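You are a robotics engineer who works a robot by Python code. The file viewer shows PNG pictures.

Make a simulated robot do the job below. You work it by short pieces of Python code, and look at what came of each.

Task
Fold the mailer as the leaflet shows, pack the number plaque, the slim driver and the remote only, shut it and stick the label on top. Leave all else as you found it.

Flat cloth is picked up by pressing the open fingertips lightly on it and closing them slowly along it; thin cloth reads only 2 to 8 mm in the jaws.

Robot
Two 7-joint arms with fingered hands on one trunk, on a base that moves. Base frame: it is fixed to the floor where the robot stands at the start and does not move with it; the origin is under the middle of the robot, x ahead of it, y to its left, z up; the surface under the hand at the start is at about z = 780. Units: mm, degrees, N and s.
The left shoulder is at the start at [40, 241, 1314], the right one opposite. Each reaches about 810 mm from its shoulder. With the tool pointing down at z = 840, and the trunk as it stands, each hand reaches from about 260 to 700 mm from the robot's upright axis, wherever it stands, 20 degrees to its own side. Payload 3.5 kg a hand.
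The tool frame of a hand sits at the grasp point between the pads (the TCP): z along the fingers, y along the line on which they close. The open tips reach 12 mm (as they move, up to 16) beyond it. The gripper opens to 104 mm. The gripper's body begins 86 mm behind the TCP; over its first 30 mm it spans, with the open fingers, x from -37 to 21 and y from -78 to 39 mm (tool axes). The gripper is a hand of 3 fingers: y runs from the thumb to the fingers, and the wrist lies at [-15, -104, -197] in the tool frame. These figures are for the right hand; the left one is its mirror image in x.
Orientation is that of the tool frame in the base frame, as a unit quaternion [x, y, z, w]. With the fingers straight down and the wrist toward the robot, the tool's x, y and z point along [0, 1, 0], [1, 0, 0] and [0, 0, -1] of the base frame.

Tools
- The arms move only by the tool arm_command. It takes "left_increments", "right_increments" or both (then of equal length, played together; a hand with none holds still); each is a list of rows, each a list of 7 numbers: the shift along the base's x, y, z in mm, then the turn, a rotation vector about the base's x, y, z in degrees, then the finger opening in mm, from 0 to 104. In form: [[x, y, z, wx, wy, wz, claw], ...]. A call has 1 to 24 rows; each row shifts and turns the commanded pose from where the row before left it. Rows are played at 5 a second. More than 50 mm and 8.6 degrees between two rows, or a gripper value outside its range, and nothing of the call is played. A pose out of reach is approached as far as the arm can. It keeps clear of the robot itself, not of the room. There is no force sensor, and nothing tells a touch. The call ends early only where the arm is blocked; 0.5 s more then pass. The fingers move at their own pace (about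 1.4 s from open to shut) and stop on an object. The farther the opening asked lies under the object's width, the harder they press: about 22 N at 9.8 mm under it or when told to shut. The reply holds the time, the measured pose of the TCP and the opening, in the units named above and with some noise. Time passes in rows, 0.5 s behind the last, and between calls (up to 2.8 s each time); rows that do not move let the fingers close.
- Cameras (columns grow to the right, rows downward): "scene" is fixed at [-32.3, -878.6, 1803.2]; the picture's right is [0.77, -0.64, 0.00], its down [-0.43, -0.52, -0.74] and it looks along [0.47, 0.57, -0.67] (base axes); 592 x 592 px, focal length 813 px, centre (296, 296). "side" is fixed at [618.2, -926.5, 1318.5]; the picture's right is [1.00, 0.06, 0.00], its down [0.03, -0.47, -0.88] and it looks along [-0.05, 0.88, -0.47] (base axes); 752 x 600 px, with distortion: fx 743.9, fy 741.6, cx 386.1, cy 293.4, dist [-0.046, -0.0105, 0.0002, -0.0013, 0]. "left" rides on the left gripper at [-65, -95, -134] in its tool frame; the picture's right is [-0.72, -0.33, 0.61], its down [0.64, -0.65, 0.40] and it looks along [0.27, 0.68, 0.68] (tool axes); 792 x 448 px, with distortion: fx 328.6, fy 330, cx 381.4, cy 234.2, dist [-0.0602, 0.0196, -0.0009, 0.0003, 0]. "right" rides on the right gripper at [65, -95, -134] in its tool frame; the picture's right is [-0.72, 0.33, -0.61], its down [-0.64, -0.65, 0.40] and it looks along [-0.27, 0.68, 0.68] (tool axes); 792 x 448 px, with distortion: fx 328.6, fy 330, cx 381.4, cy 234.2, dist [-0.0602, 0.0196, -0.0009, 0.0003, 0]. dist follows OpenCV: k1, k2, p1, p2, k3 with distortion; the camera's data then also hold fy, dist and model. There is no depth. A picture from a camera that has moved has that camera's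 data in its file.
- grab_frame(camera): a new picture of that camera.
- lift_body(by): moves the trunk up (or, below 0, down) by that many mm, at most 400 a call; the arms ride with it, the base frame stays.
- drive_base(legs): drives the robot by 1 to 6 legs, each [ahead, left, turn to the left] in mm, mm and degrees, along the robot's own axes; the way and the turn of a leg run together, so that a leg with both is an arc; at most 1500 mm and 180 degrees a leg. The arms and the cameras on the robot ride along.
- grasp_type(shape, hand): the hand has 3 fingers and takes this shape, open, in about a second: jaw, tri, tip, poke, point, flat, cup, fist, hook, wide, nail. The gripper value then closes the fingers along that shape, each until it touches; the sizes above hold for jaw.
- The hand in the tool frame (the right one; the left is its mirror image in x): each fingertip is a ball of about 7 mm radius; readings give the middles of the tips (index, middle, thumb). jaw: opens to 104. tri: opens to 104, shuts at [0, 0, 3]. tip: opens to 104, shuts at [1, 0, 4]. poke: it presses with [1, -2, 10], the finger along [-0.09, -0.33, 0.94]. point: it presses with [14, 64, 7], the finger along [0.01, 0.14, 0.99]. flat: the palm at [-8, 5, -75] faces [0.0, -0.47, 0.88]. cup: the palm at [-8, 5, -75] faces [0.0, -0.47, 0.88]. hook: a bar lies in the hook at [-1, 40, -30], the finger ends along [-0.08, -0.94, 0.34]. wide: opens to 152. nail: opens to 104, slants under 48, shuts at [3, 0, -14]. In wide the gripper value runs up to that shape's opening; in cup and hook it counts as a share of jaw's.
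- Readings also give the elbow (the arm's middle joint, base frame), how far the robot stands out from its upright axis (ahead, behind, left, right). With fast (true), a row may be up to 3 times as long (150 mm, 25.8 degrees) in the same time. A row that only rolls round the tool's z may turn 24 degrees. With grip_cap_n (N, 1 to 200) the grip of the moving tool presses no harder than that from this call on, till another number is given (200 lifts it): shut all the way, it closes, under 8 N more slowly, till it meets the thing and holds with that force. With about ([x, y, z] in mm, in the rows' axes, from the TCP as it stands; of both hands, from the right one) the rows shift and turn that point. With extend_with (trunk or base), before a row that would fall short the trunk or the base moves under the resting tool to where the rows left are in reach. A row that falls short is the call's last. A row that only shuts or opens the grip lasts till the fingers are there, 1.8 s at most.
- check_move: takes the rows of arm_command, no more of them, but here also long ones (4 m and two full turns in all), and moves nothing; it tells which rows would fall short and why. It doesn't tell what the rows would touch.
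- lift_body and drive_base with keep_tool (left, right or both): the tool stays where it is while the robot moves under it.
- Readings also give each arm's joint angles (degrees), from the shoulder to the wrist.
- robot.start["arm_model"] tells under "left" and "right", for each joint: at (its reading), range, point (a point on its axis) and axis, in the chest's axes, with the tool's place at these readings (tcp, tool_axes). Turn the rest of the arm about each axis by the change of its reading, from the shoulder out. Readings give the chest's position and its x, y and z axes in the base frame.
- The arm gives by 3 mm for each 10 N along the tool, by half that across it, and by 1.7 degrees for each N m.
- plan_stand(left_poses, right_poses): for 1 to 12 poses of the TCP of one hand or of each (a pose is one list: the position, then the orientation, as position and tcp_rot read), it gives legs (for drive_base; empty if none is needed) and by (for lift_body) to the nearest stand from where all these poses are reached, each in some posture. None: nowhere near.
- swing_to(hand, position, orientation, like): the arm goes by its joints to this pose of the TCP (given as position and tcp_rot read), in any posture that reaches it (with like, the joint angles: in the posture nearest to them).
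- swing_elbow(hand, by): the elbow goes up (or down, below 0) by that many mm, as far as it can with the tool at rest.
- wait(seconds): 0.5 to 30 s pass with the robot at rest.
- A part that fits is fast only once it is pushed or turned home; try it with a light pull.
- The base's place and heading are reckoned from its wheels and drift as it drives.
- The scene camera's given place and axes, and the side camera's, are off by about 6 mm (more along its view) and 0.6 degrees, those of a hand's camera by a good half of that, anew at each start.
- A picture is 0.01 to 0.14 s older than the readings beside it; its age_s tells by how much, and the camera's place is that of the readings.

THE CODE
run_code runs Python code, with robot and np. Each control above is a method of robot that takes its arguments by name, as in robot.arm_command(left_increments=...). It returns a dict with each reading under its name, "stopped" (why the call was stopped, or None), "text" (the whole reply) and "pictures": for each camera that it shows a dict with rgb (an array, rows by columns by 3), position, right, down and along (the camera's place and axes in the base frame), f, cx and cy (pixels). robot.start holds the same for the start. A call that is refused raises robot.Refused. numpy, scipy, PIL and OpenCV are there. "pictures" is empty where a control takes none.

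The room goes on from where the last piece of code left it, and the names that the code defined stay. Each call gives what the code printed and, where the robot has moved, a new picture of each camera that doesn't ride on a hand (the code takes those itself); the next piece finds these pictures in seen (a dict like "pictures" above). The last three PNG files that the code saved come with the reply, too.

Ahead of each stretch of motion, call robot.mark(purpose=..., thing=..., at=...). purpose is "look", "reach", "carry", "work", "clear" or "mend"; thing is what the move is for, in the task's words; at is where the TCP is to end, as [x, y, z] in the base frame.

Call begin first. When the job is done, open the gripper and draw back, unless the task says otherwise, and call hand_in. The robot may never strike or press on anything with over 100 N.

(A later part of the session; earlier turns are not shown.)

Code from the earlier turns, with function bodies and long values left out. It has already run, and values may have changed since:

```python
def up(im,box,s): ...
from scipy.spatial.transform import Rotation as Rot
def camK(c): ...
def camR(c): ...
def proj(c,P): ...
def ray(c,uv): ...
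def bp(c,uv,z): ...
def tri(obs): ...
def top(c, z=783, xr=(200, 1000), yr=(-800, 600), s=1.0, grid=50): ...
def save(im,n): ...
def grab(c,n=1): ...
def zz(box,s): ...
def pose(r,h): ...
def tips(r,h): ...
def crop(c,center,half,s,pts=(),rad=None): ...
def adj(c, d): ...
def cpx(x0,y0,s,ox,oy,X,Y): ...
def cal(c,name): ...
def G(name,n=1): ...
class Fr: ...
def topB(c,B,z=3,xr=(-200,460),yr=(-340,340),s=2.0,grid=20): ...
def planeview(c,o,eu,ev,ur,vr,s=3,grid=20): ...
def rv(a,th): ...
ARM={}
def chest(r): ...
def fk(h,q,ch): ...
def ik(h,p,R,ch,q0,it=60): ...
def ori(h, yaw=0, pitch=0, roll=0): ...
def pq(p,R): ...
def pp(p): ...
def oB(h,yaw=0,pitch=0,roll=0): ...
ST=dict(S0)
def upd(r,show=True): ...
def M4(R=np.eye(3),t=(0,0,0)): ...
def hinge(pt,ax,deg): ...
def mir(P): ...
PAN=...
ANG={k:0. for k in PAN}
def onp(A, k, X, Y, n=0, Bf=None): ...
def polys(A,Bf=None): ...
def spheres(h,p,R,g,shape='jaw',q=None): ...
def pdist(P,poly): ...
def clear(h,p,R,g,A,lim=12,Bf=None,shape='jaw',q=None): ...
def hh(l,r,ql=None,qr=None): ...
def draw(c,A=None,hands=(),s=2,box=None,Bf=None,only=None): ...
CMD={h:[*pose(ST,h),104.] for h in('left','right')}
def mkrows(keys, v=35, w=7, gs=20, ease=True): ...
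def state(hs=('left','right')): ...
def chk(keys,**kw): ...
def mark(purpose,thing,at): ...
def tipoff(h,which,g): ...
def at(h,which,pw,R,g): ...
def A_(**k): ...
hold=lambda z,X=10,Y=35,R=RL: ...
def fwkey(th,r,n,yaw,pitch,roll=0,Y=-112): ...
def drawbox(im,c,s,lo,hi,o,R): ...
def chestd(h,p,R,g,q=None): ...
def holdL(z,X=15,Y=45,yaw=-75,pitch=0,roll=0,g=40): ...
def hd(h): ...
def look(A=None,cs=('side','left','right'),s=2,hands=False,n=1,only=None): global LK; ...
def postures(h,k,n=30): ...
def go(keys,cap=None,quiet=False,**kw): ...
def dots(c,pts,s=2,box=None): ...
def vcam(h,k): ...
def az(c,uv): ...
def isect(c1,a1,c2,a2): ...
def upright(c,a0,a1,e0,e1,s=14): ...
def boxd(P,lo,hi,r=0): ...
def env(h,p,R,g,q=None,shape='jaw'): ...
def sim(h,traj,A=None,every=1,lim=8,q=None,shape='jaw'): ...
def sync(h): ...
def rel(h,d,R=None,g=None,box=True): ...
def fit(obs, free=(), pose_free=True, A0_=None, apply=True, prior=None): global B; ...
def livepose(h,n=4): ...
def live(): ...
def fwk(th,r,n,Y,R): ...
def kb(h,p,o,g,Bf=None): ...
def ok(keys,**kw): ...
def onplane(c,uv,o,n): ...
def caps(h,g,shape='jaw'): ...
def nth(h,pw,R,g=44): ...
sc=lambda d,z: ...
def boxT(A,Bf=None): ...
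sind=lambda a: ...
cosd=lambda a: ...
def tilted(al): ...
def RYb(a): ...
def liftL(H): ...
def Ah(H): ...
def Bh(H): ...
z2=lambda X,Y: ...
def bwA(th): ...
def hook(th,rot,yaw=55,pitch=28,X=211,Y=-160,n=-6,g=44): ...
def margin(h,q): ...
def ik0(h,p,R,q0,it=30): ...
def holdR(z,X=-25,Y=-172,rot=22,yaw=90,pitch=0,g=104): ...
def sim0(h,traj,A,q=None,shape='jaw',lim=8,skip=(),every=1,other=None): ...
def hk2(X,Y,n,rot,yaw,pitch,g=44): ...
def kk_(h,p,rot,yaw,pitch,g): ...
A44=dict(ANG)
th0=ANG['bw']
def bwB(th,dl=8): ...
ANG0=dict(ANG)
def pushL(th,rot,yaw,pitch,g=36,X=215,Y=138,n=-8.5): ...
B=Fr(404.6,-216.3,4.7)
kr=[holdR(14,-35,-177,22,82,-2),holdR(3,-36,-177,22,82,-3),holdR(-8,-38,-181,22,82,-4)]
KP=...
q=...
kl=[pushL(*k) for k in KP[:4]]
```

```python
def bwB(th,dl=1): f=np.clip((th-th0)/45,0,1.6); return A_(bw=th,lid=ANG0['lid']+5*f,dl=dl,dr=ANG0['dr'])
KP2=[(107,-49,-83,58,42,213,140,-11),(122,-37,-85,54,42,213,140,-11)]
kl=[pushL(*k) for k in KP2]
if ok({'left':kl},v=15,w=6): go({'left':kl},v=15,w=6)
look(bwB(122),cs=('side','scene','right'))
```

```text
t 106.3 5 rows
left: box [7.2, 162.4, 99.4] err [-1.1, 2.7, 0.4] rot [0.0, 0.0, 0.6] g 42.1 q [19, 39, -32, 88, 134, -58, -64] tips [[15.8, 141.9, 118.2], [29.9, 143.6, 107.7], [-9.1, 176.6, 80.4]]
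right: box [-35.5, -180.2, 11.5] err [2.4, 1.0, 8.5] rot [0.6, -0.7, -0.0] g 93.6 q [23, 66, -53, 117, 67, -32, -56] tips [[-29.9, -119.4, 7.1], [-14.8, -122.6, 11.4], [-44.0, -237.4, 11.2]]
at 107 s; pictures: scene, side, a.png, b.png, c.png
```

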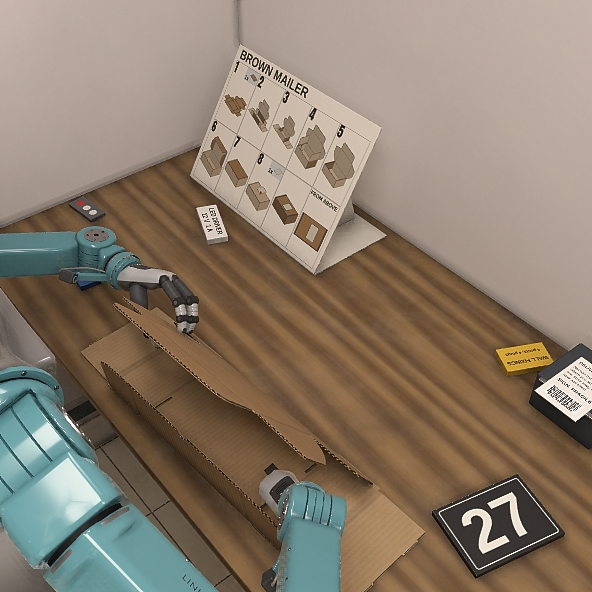

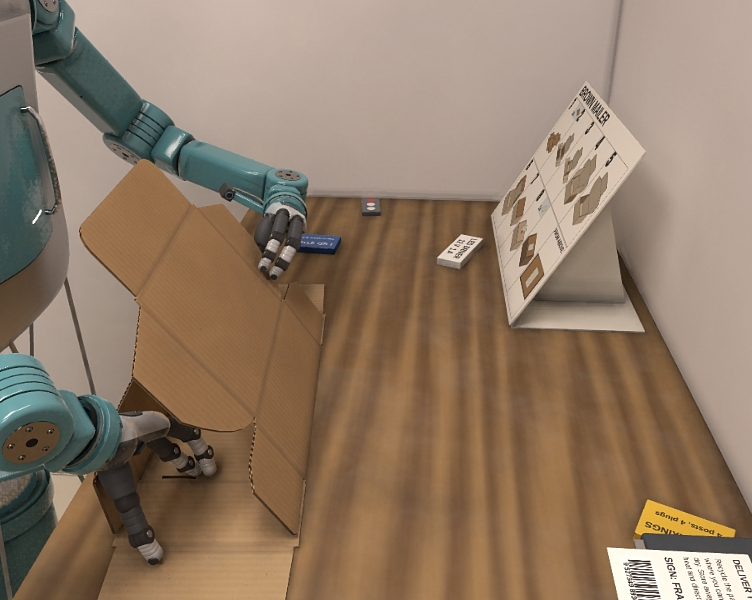

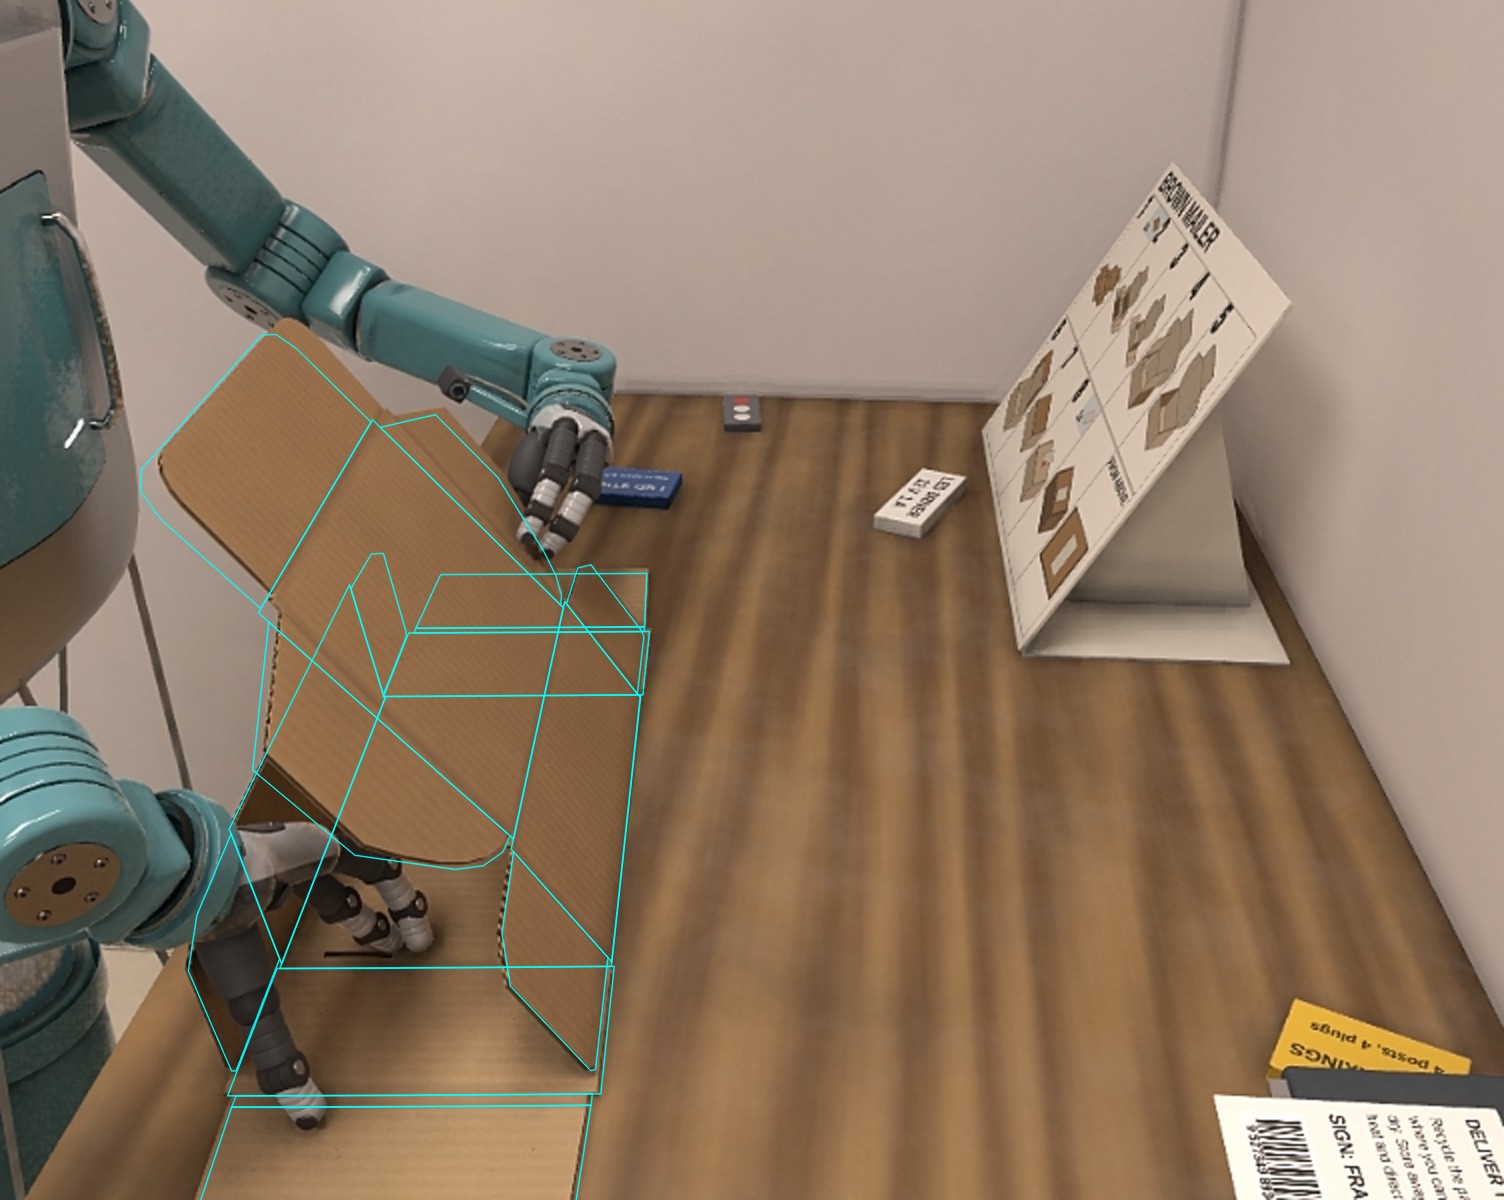

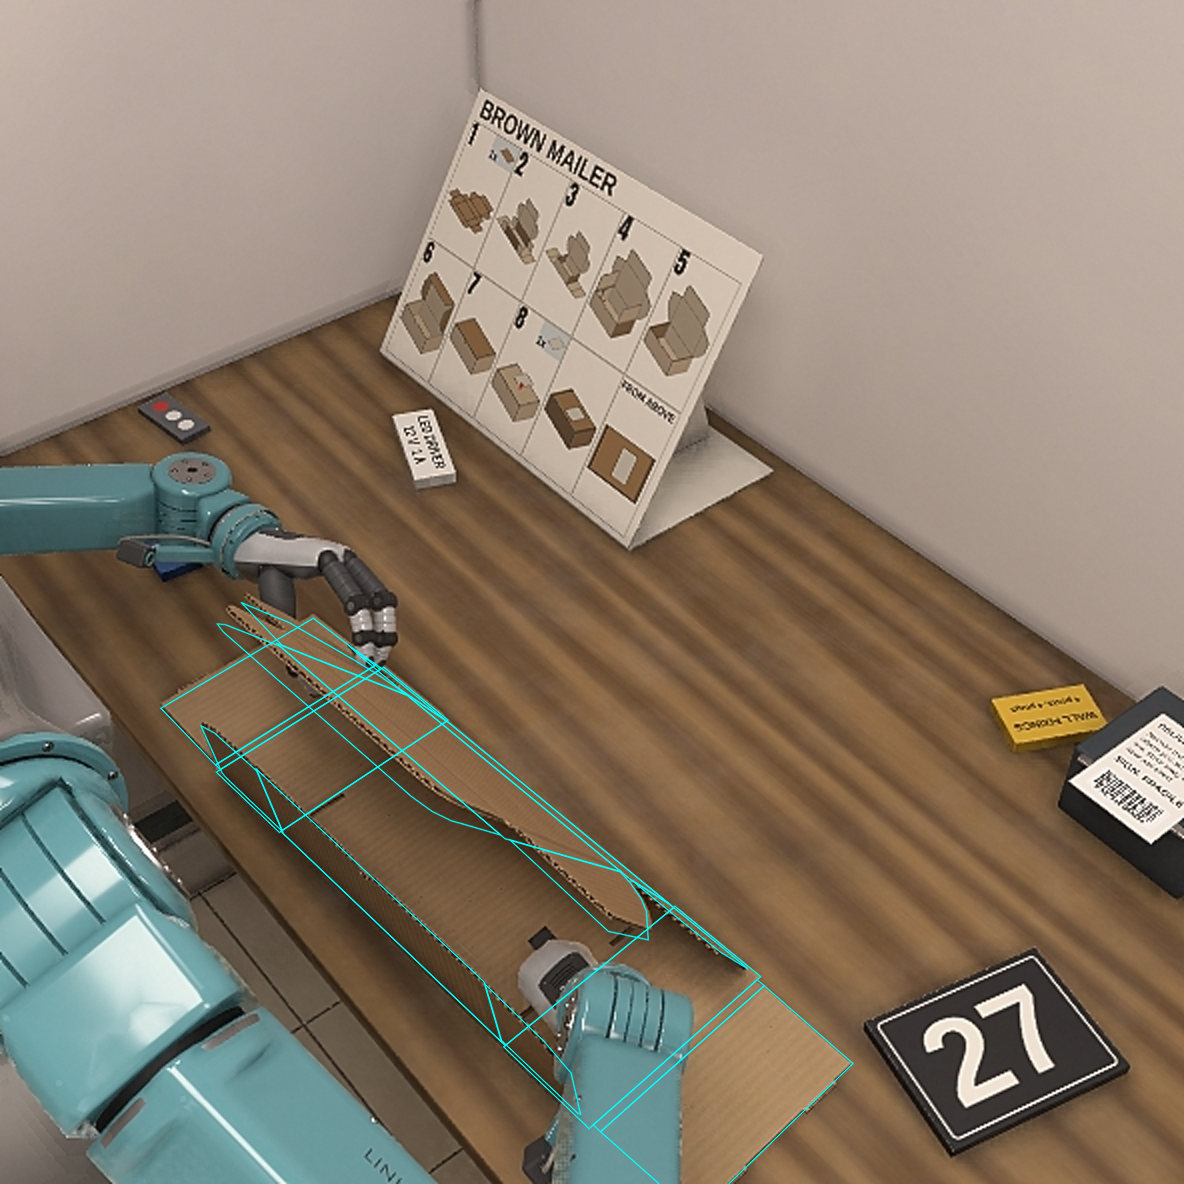

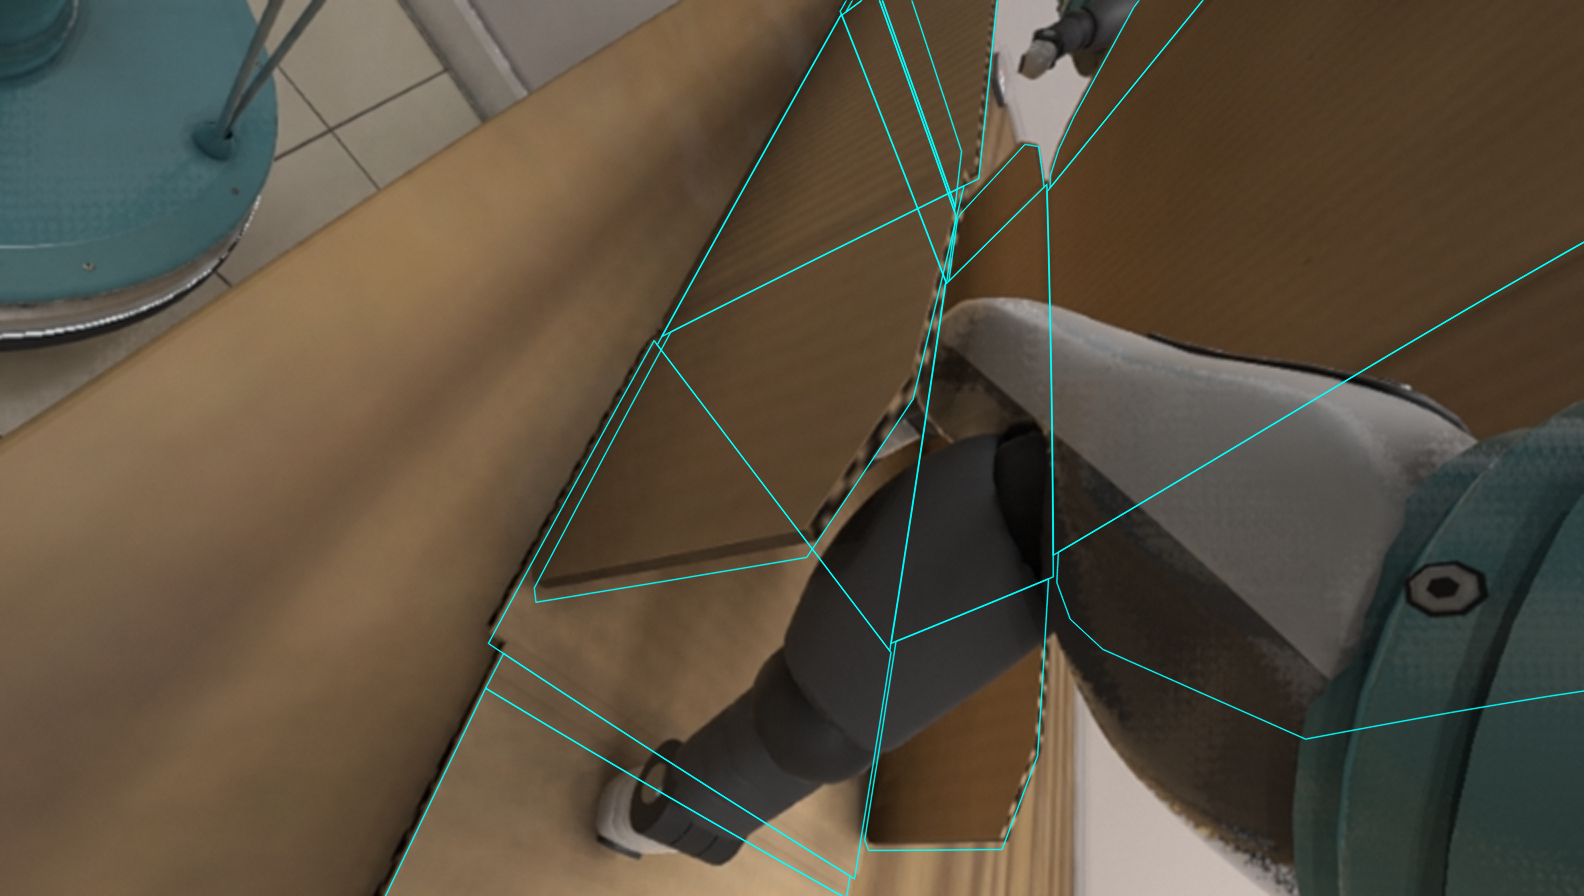

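```python
def bwB(th,dl=1): f=np.clip((th-th0)/45,0,1); return A_(bw=th,lid=ANG0['lid']+4.6*f,dl=dl,dr=ANG0['dr'])
kl=[pushL(128.5,-32,-86,52,42,213,140,-11)]
go({'left':kl},v=9,w=6,quiet=True)
c1=G('side',1); save(draw(c1,bwB(128.5),[],2),'c.png')
kl=[pushL(*k) for k in [(115,-36,-86,53,44,213,142,-11),(100,-42,-84,54,46,213,146,-11),(83,-46,-82,55,50,213,152,-13)]]
for k,th in zip(kl,(115,100,88)): print(clear('left',*k,bwB(th),lim=8))
mark('clear','mailer back wall',kl[-1][0])
if ok({'left':kl},v=20,w=6): go({'left':kl},v=20,w=6)
look(A_(bw=88,lid=0,dr=7,dl=1),cs=('side','left'))
```

```text
{'dl:index': -1.2, 'dl:middle': 5.8}
{'dl:index': -2.3, 'dl:middle': 6.9}
{}
t 112.1 6 rows
left: box [92.1, 175.7, 115.2] err [0.9, 2.5, 1.4] rot [-0.3, 0.0, 0.3] g 48.7 q [36, 35, -36, 68, 135, -64, -54] tips [[107.8, 153.2, 134.2], [119.2, 156.4, 122.3], [71.2, 192.3, 97.3]]
right: box [-35.6, -180.0, 11.5] err [2.3, 1.2, 8.5] rot [0.7, -0.7, 0.0] g 93.6 q [23, 66, -53, 117, 68, -32, -56] tips [[-30.0, -119.2, 7.2], [-14.9, -122.4, 11.5], [-44.0, -237.2, 11.0]]
at 113 s; pictures: scene, side, c.png, a.png, b.png
```

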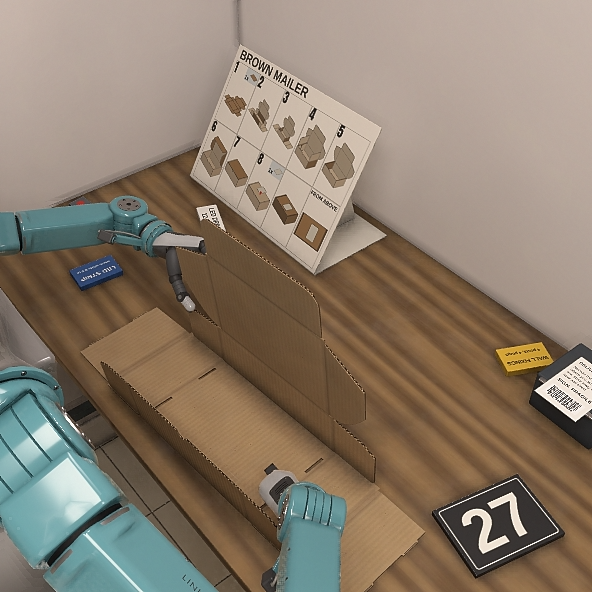

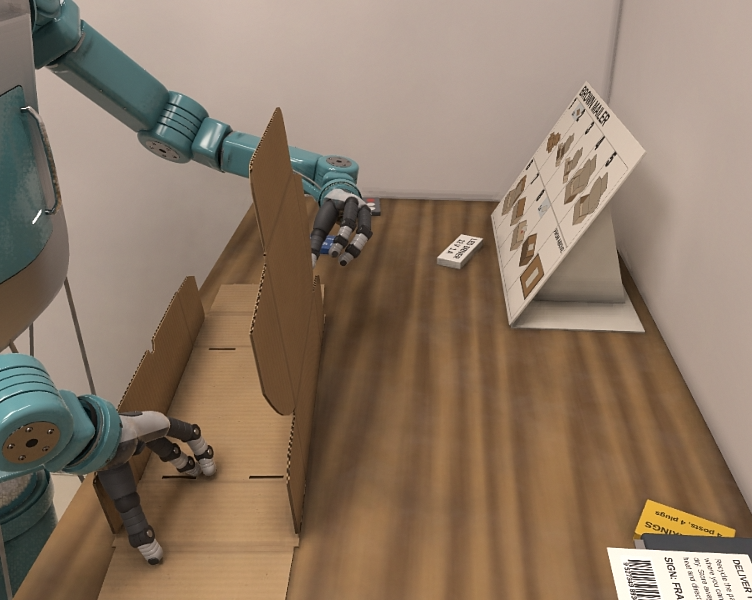

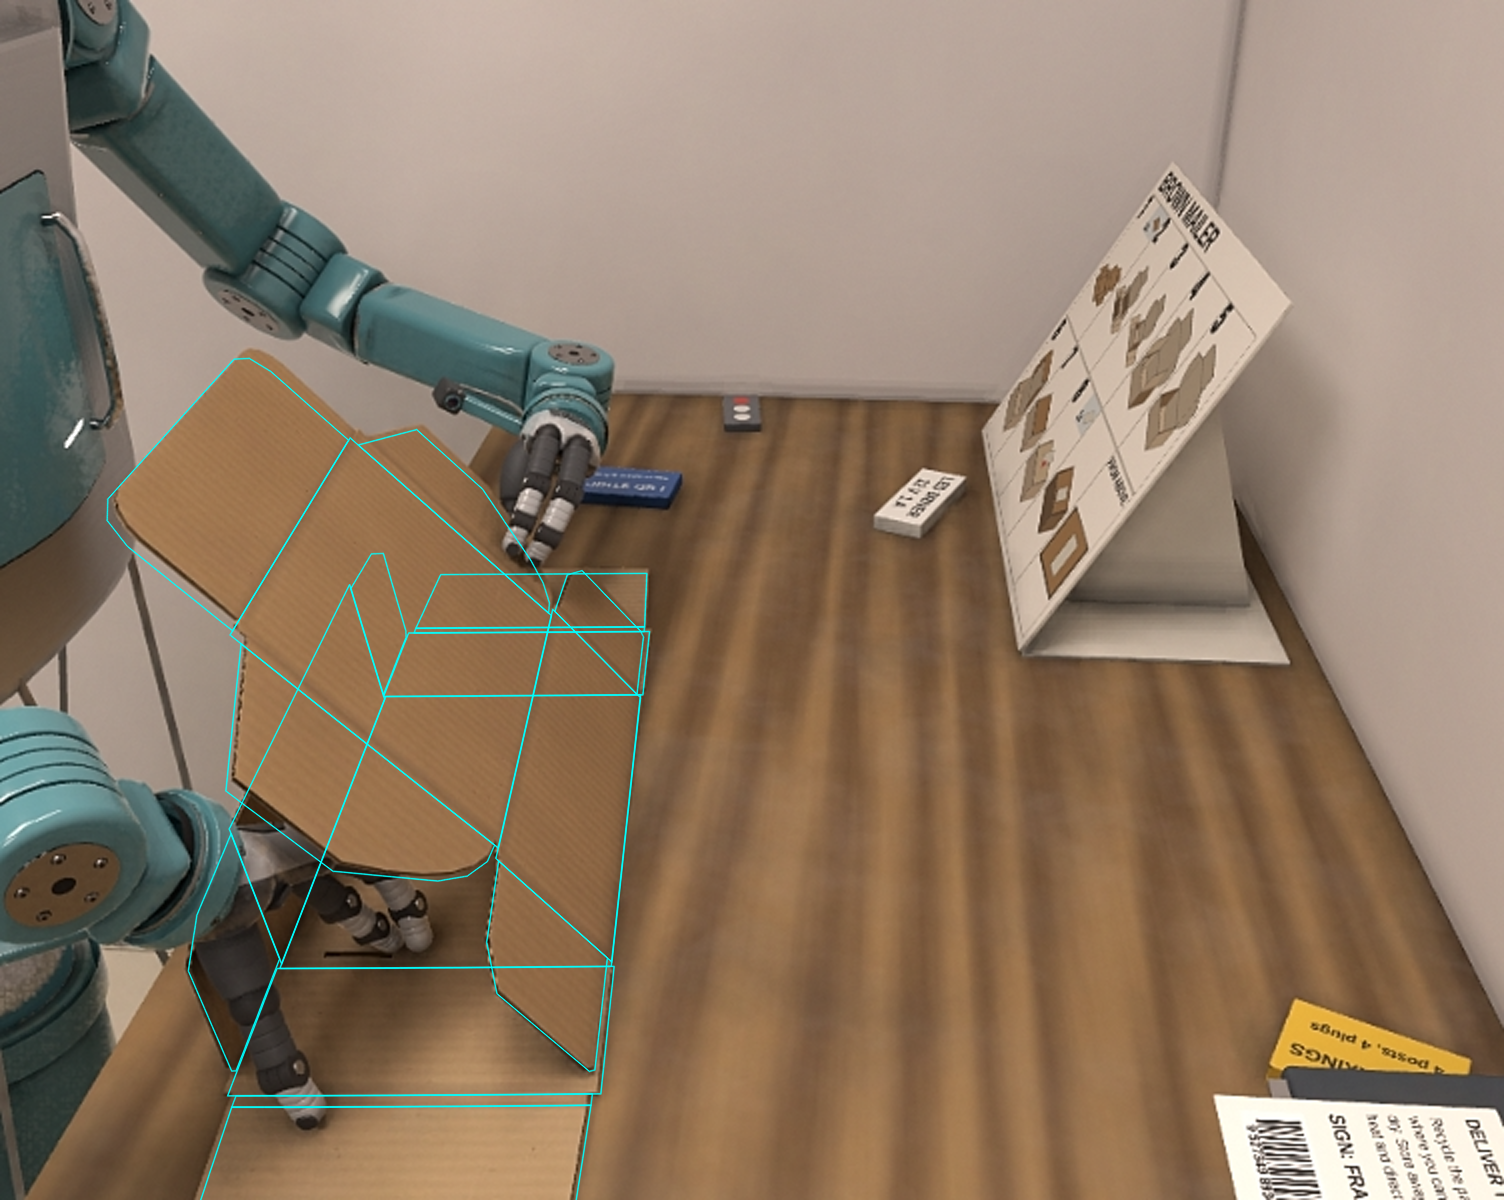

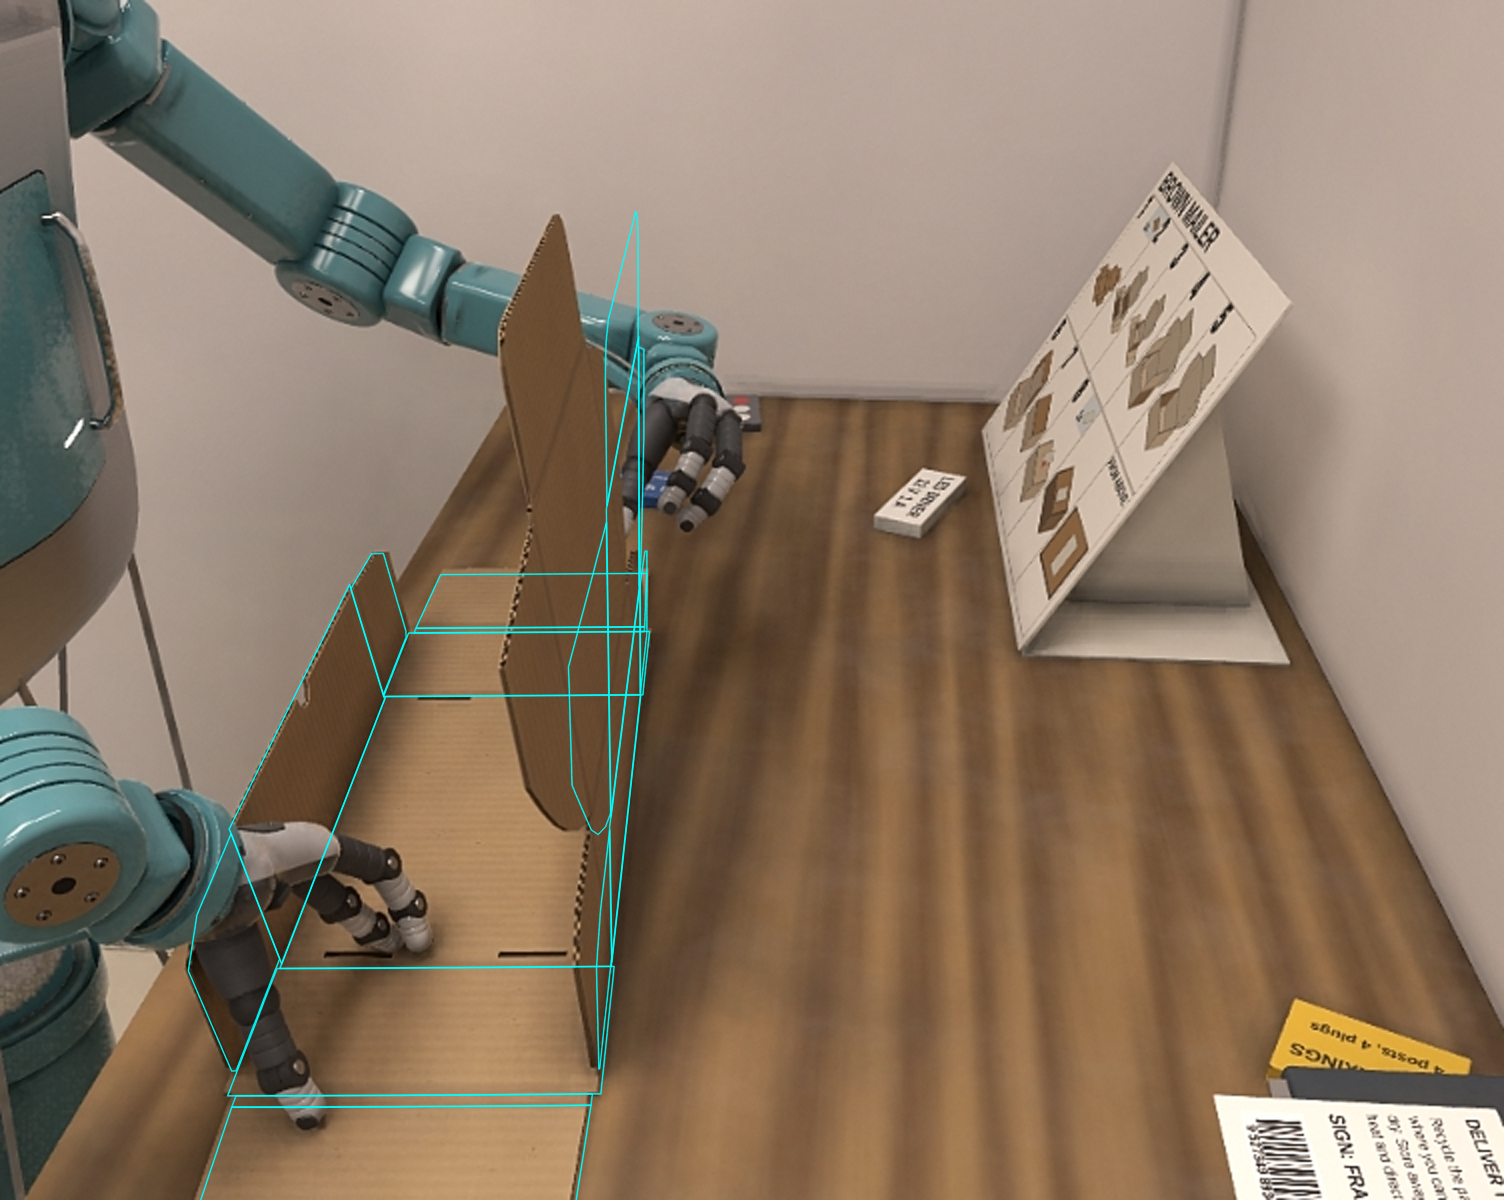

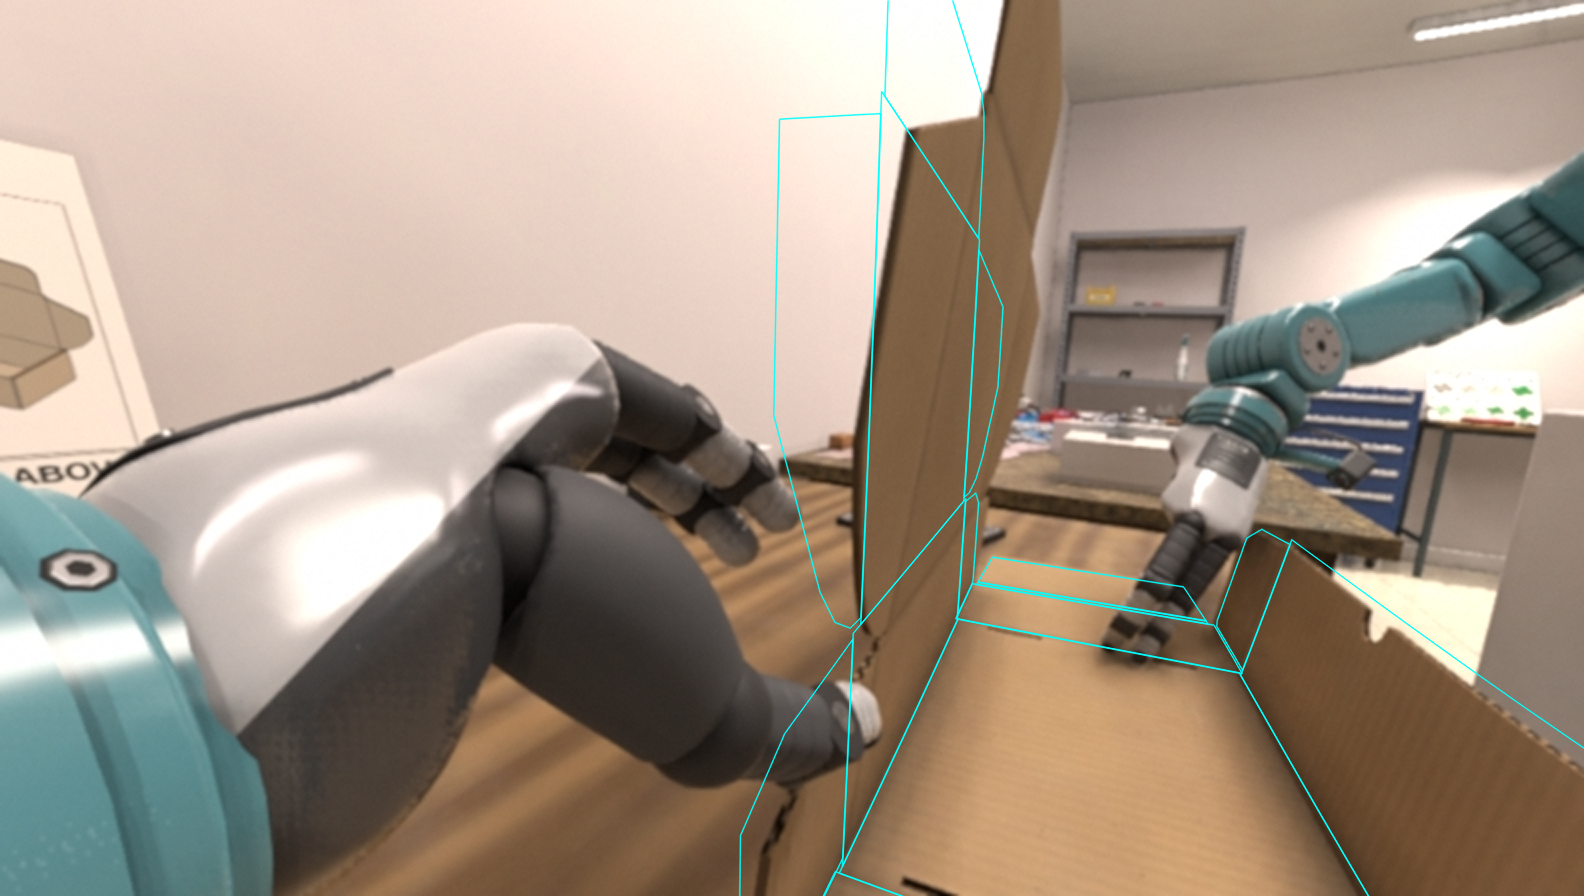

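```python
obs=[('side','dr',309.5,-202,0,z2(501,668)),('side','dr',250,-202,0,z2(527,790)),('side','lid',344.5,-122,0,z2(528,510)),('side','ebr',92,-211,0,z2(594,1068)),('side','ebr',157,-212.5,0,z2(576,960)),('side','dl',309.5,202,0,z2(604,349)),
('left','dl',309.5,202,0,z2(909,130)),('left','lid',344.5,122,0,z2(988,92)),('left','lid',176,122,0,z2(868,626))]
fit(obs,free=('bw','lid','dr','dl'),pose_free=False,A0_=A_(bw=93,lid=3,dr=7,dl=1,fw=82))
def earkey(h,ear,psi,r,z,R,A=None,gap=0,g=0):
    # TCP pose whose closed fingertips touch the ear's outer face, ear at angle psi, r from its hinge
    a=dict(A or ANG); a[ear]=psi; sx=1 if ear[1]=='b' else -1; sy=1 if ear[2]=='l' else -1
    T=boxT(a)[ear]; n=T[:3,2]; p0=onp(a,ear,sx*(86.5+z),sy*(130.5+r),0)
    N,P,Rr=spheres(h,np.zeros(3),R,g); m=np.isin(N,['thumb','index','middle','palm'])
    for d in np.arange(60,-5,-0.5):
        Pl=(P[m]+p0-d*n-T[:3,3])@T[:3,:3]
        if (pdist(Pl,PAN[ear][3])-Rr[m]).min()<=0: break
    return (p0-(d+gap)*n,R,g)
def oL(rot,yaw,pitch): return RYb(rot)@oB('left',yaw,pitch,0)
def oR(rot,yaw,pitch): return RYb(rot)@oB('right',yaw,pitch,0)
q=np.array(ST['left_joint angles'],float)
EB=[(0,-18,-95,48),(25,-15,-92,48),(50,-11,-88,48),(75,-7,-84,48),(100,-3,-80,48),(124,0,-78,48)]
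for psi,rot,yaw,pitch in EB:
    k=earkey('left','ebl',psi,60,40,oL(rot,yaw,pitch)); q,e=ik0('left',k[0],k[1],q)
    print(psi,pp(B.l(k[0])),np.round(q).astype(int).tolist(),round(e),env('left',*k,q=q),clear('left',*k,A_(ebl=psi),lim=14,q=q))
EF=[(0,0,-80,46),(25,0,-83,46),(50,0,-86,46),(75,0,-90,46),(100,0,-94,46),(124,0,-98,46)]
for psi,rot,yaw,pitch in EF:
    k=earkey('left','efl',psi,60,40,oL(rot,yaw,pitch)); q,e=ik0('left',k[0],k[1],q)
    print(psi,pp(B.l(k[0])),np.round(q).astype(int).tolist(),round(e),env('left',*k,q=q),clear('left',*k,A_(ebl=88,efl=psi),lim=14,q=q))
```

```text
pose [404.6, -216.3, 4.7] {'bw': 90.2, 'lid': 7.4, 'dr': 8.8, 'dl': 1.3} res [2.5, 1.0, 3.4, 2.1, 7.8, 1.1, 8.8, 4.1, 2.5]
0 [100.3, 190.5, 41.6] [57, 14, -40, 6, 127, -99, -107] 5 {} {'ebl:thumb': 2.0, 'ebl:index': -0.3}
25 [75.9, 191.9, 41.5] [107, -23, -48, 2, 119, -115, -172] 618 {} {'ebl:thumb': 6.2, 'ebl:index': -0.3}
50 [51.9, 182.9, 41.4] [170, -23, -56, 2, 110, -115, -172] 992 {} {'ebl:thumb': 9.5, 'ebl:index': -0.1, 'ebl:middle': 11.0}
75 [33.0, 163.4, 41.3] [170, -23, -69, 2, 98, -115, -172] 972 {} {'ebl:thumb': 10.9, 'ebl:index': -0.0, 'ebl:middle': 6.1}
100 [24.5, 135.8, 41.2] [170, -23, -83, 2, 85, -115, -172] 982 {} {'ebl:thumb': 9.4, 'ebl:index': -0.5, 'ebl:middle': -0.5}
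124 [25.4, 113.5, 41.2] [145, -23, -89, 2, 81, -115, -172] 845 {} {'ebl:thumb': 13.1, 'ebl:index': 6.3, 'ebl:middle': -0.0}
0 [-119.3, 190.5, 37.3] [124, -23, -89, 2, 81, -115, -172] 749 {} {'efl:middle': -0.4}
25 [-91.2, 196.3, 41.2] [109, -23, -81, 2, 90, -115, -172] 612 {} {'efl:middle': -0.1}
50 [-61.8, 187.5, 45.4] [109, -23, -76, 2, 96, -115, -172] 577 {} {'efl:index': 12.2, 'efl:middle': -0.4}
75 [-39.8, 165.3, 48.5] [113, -23, -74, 2, 99, -115, -172] 578 {} {'efl:thumb': 13.8, 'efl:index': 5.2, 'efl:middle': -0.1}
100 [-30.6, 136.8, 49.7] [116, -23, -73, 2, 100, -115, -172] 581 {} {'efl:thumb': 10.4, 'efl:index': -0.1, 'efl:middle': 1.7}
124 [-32.8, 111.9, 49.4] [117, -23, -73, 2, 101, -115, -172] 576 {} {'efl:thumb': 10.6, 'efl:index': -0.2, 'efl:middle': 7.2}
at 113 s; pictures: none, as the robot has not moved
```

```python
ANG.update(bw=92.5,lid=3.5,dr=7,dl=1)
def ik0(h,p,R,q0,it=40):
    m=ARM[h]; q=np.array(q0,float); q[3]=max(q[3],15); ch=chest(ST); lo=m['rng'][:,0].copy(); lo[3]=8
    for k in range(it):
        p_,R_,pts,axs=fk(h,q,ch); e=np.r_[p-p_,200*Rot.from_matrix(R@R_.T).as_rotvec()]
        if np.linalg.norm(e)<.05: break
        J=np.vstack([np.cross(axs,p_-pts).T,200*axs.T]); dq=np.degrees(J.T@np.linalg.solve(J@J.T+400*np.eye(6),e)); dq*=min(1,8/max(1e-9,np.abs(dq).max()))
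        q=np.clip(q+dq,lo,m['rng'][:,1])
    return q,np.linalg.norm(e)
q=np.array(ST['left_joint angles'],float)
EB=[(0,-8,-84,40),(25,-6,-82,41),(50,-4,-80,42),(75,-2,-78,44),(100,0,-78,46),(124,0,-78,46)]
for psi,rot,yaw,pitch in EB:
    k=earkey('left','ebl',psi,60,42,oL(rot,yaw,pitch)); q,e=ik0('left',k[0],k[1],q)
    print(psi,pp(B.l(k[0])),np.round(q).astype(int).tolist(),round(e),env('left',*k,q=q),clear('left',*k,A_(ebl=psi),lim=14,q=q))
EF=[(0,0,-90,46),(25,0,-90,46),(50,0,-90,46),(75,0,-90,46),(100,0,-92,46),(124,0,-94,46)]
for psi,rot,yaw,pitch in EF:
    k=earkey('left','efl',psi,60,40,oL(rot,yaw,pitch)); q,e=ik0('left',k[0],k[1],q)
    print(psi,pp(B.l(k[0])),np.round(q).astype(int).tolist(),round(e),pp(fk('left',q,chest(ST))[2][3]),env('left',*k,q=q),clear('left',*k,A_(ebl=88,efl=psi),lim=14,q=q))
k0=earkey('left','ebl',0,60,42,oL(-8,-84,40),gap=7)
kl=[(B.w((100,205,108)),oL(-38,-81,51),38),(B.w((112,218,80)),oL(-24,-82,45),14),k0]
rows,traj=mkrows({'left':kl},v=25); sim0('left',traj['left'],ANG,lim=12)
```

```text
0 [98.2, 190.5, 44.0] [36, 32, -35, 63, 123, -68, -91] 0 {} {'ebl:thumb': 0.6, 'ebl:index': -0.1}
25 [74.3, 191.9, 43.0] [28, 36, -33, 73, 124, -62, -91] 0 {} {'ebl:thumb': 6.9, 'ebl:index': -0.1}
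50 [50.3, 182.9, 42.0] [21, 38, -31, 82, 124, -56, -92] 0 {} {'ebl:thumb': 10.2, 'ebl:index': -0.3, 'ebl:middle': 12.6}
75 [31.4, 163.4, 41.1] [16, 37, -30, 88, 124, -50, -95] 0 {} {'ebl:thumb': 11.3, 'ebl:index': -0.4, 'ebl:middle': 6.8}
100 [22.8, 136.3, 40.8] [14, 34, -30, 89, 123, -48, -98] 0 {} {'ebl:thumb': 10.2, 'ebl:index': -0.3, 'ebl:middle': 0.0}
124 [23.5, 113.9, 40.8] [15, 32, -33, 89, 121, -46, -96] 0 {} {'ebl:index': 6.7, 'ebl:middle': -0.3}
0 [-118.8, 190.5, 37.4] [-7, 46, -24, 104, 130, -57, -109] 0 [35.8, 283.9, 995.0] {} {'efl:middle': -0.2}
25 [-91.2, 196.3, 41.2] [-2, 46, -25, 100, 130, -59, -107] 0 [54.8, 281.5, 991.2] {} {'efl:middle': -0.3}
50 [-62.1, 187.8, 45.3] [5, 44, -27, 96, 129, -60, -104] 0 [78.3, 272.5, 983.5] {} {'efl:index': 13.4, 'efl:middle': -0.2}
75 [-39.8, 165.3, 48.5] [10, 40, -30, 94, 127, -59, -101] 0 [100.5, 258.4, 974.4] {} {'efl:thumb': 13.8, 'efl:index': 5.2, 'efl:middle': -0.1}
100 [-30.6, 136.8, 49.7] [15, 37, -33, 92, 124, -59, -98] 0 [121.3, 241.9, 966.5] {} {'efl:thumb': 10.4, 'efl:index': -0.2, 'efl:middle': 2.1, 'ebl:middle': 11.9}
124 [-32.8, 111.9, 49.4] [18, 34, -36, 91, 122, -59, -97] 0 [132.8, 228.7, 960.9] {} {'efl:thumb': 10.5, 'efl:index': -0.3, 'efl:middle': 8.1}
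1 [95, 189, 112] [36, 36, -36, 67, 134, -66, -57] 0 elb [207, 236, 1001] {} {'ebl:thumb': 9.3} 
2 [101, 206, 107] [38, 36, -35, 64, 133, -69, -62] 0 elb [212, 239, 1006] {} {'ebl:thumb': 11.1} 
3 [108, 214, 96] [40, 35, -35, 60, 131, -72, -69] 0 elb [221, 234, 1009] {} {} 
4 [112, 218, 81] [41, 34, -36, 56, 129, -74, -76] 0 elb [227, 228, 1009] {} {} 
5 [111, 214, 67] [40, 33, -36, 56, 127, -73, -82] 0 elb [226, 225, 1006] {} {} 
6 [109, 201, 53] [39, 32, -36, 58, 125, -71, -88] 0 elb [221, 220, 999] {} {'ebl:thumb': 11.9, 'ebl:index': 11.3} 
7 [105, 190, 44] [37, 31, -36, 60, 123, -69, -91] 0 elb [217, 217, 994] {} {'ebl:thumb': 7.6, 'ebl:index': 6.9}
at 113 s; pictures: none, as the robot has not moved
```

```python
mark('reach','mailer back left ear',k0[0])
if ok({'left':kl},v=25): go({'left':kl},v=25,quiet=True)
ke=[earkey('left','ebl',psi,60,42,oL(rot,yaw,pitch)) for psi,rot,yaw,pitch in EB[1:]]
mark('work','mailer back left ear',ke[-1][0])
if ok({'left':ke},v=18): go({'left':ke},v=18)
look(A_(ebl=124),cs=('side','scene','left'))
```

```text
t 117.8 9 rows
left: box [26.9, 125.8, 41.8] err [2.4, 12.1, 1.0] rot [0.7, -0.2, 0.4] g 0.0 q [15, 33, -31, 90, 120, -46, -96] tips [[21.1, 129.1, 36.8], [38.8, 124.7, 40.4], [28.9, 127.6, 39.2]]
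right: box [-36.8, -181.7, 11.7] err [1.2, -0.6, 8.7] rot [1.3, -0.6, 0.4] g 93.7 q [23, 67, -53, 116, 70, -31, -59] tips [[-29.6, -125.3, 8.2], [-16.5, -124.0, 12.3], [-47.1, -241.0, 10.2]]
at 119 s; pictures: scene, side, a.png, b.png, c.png
```

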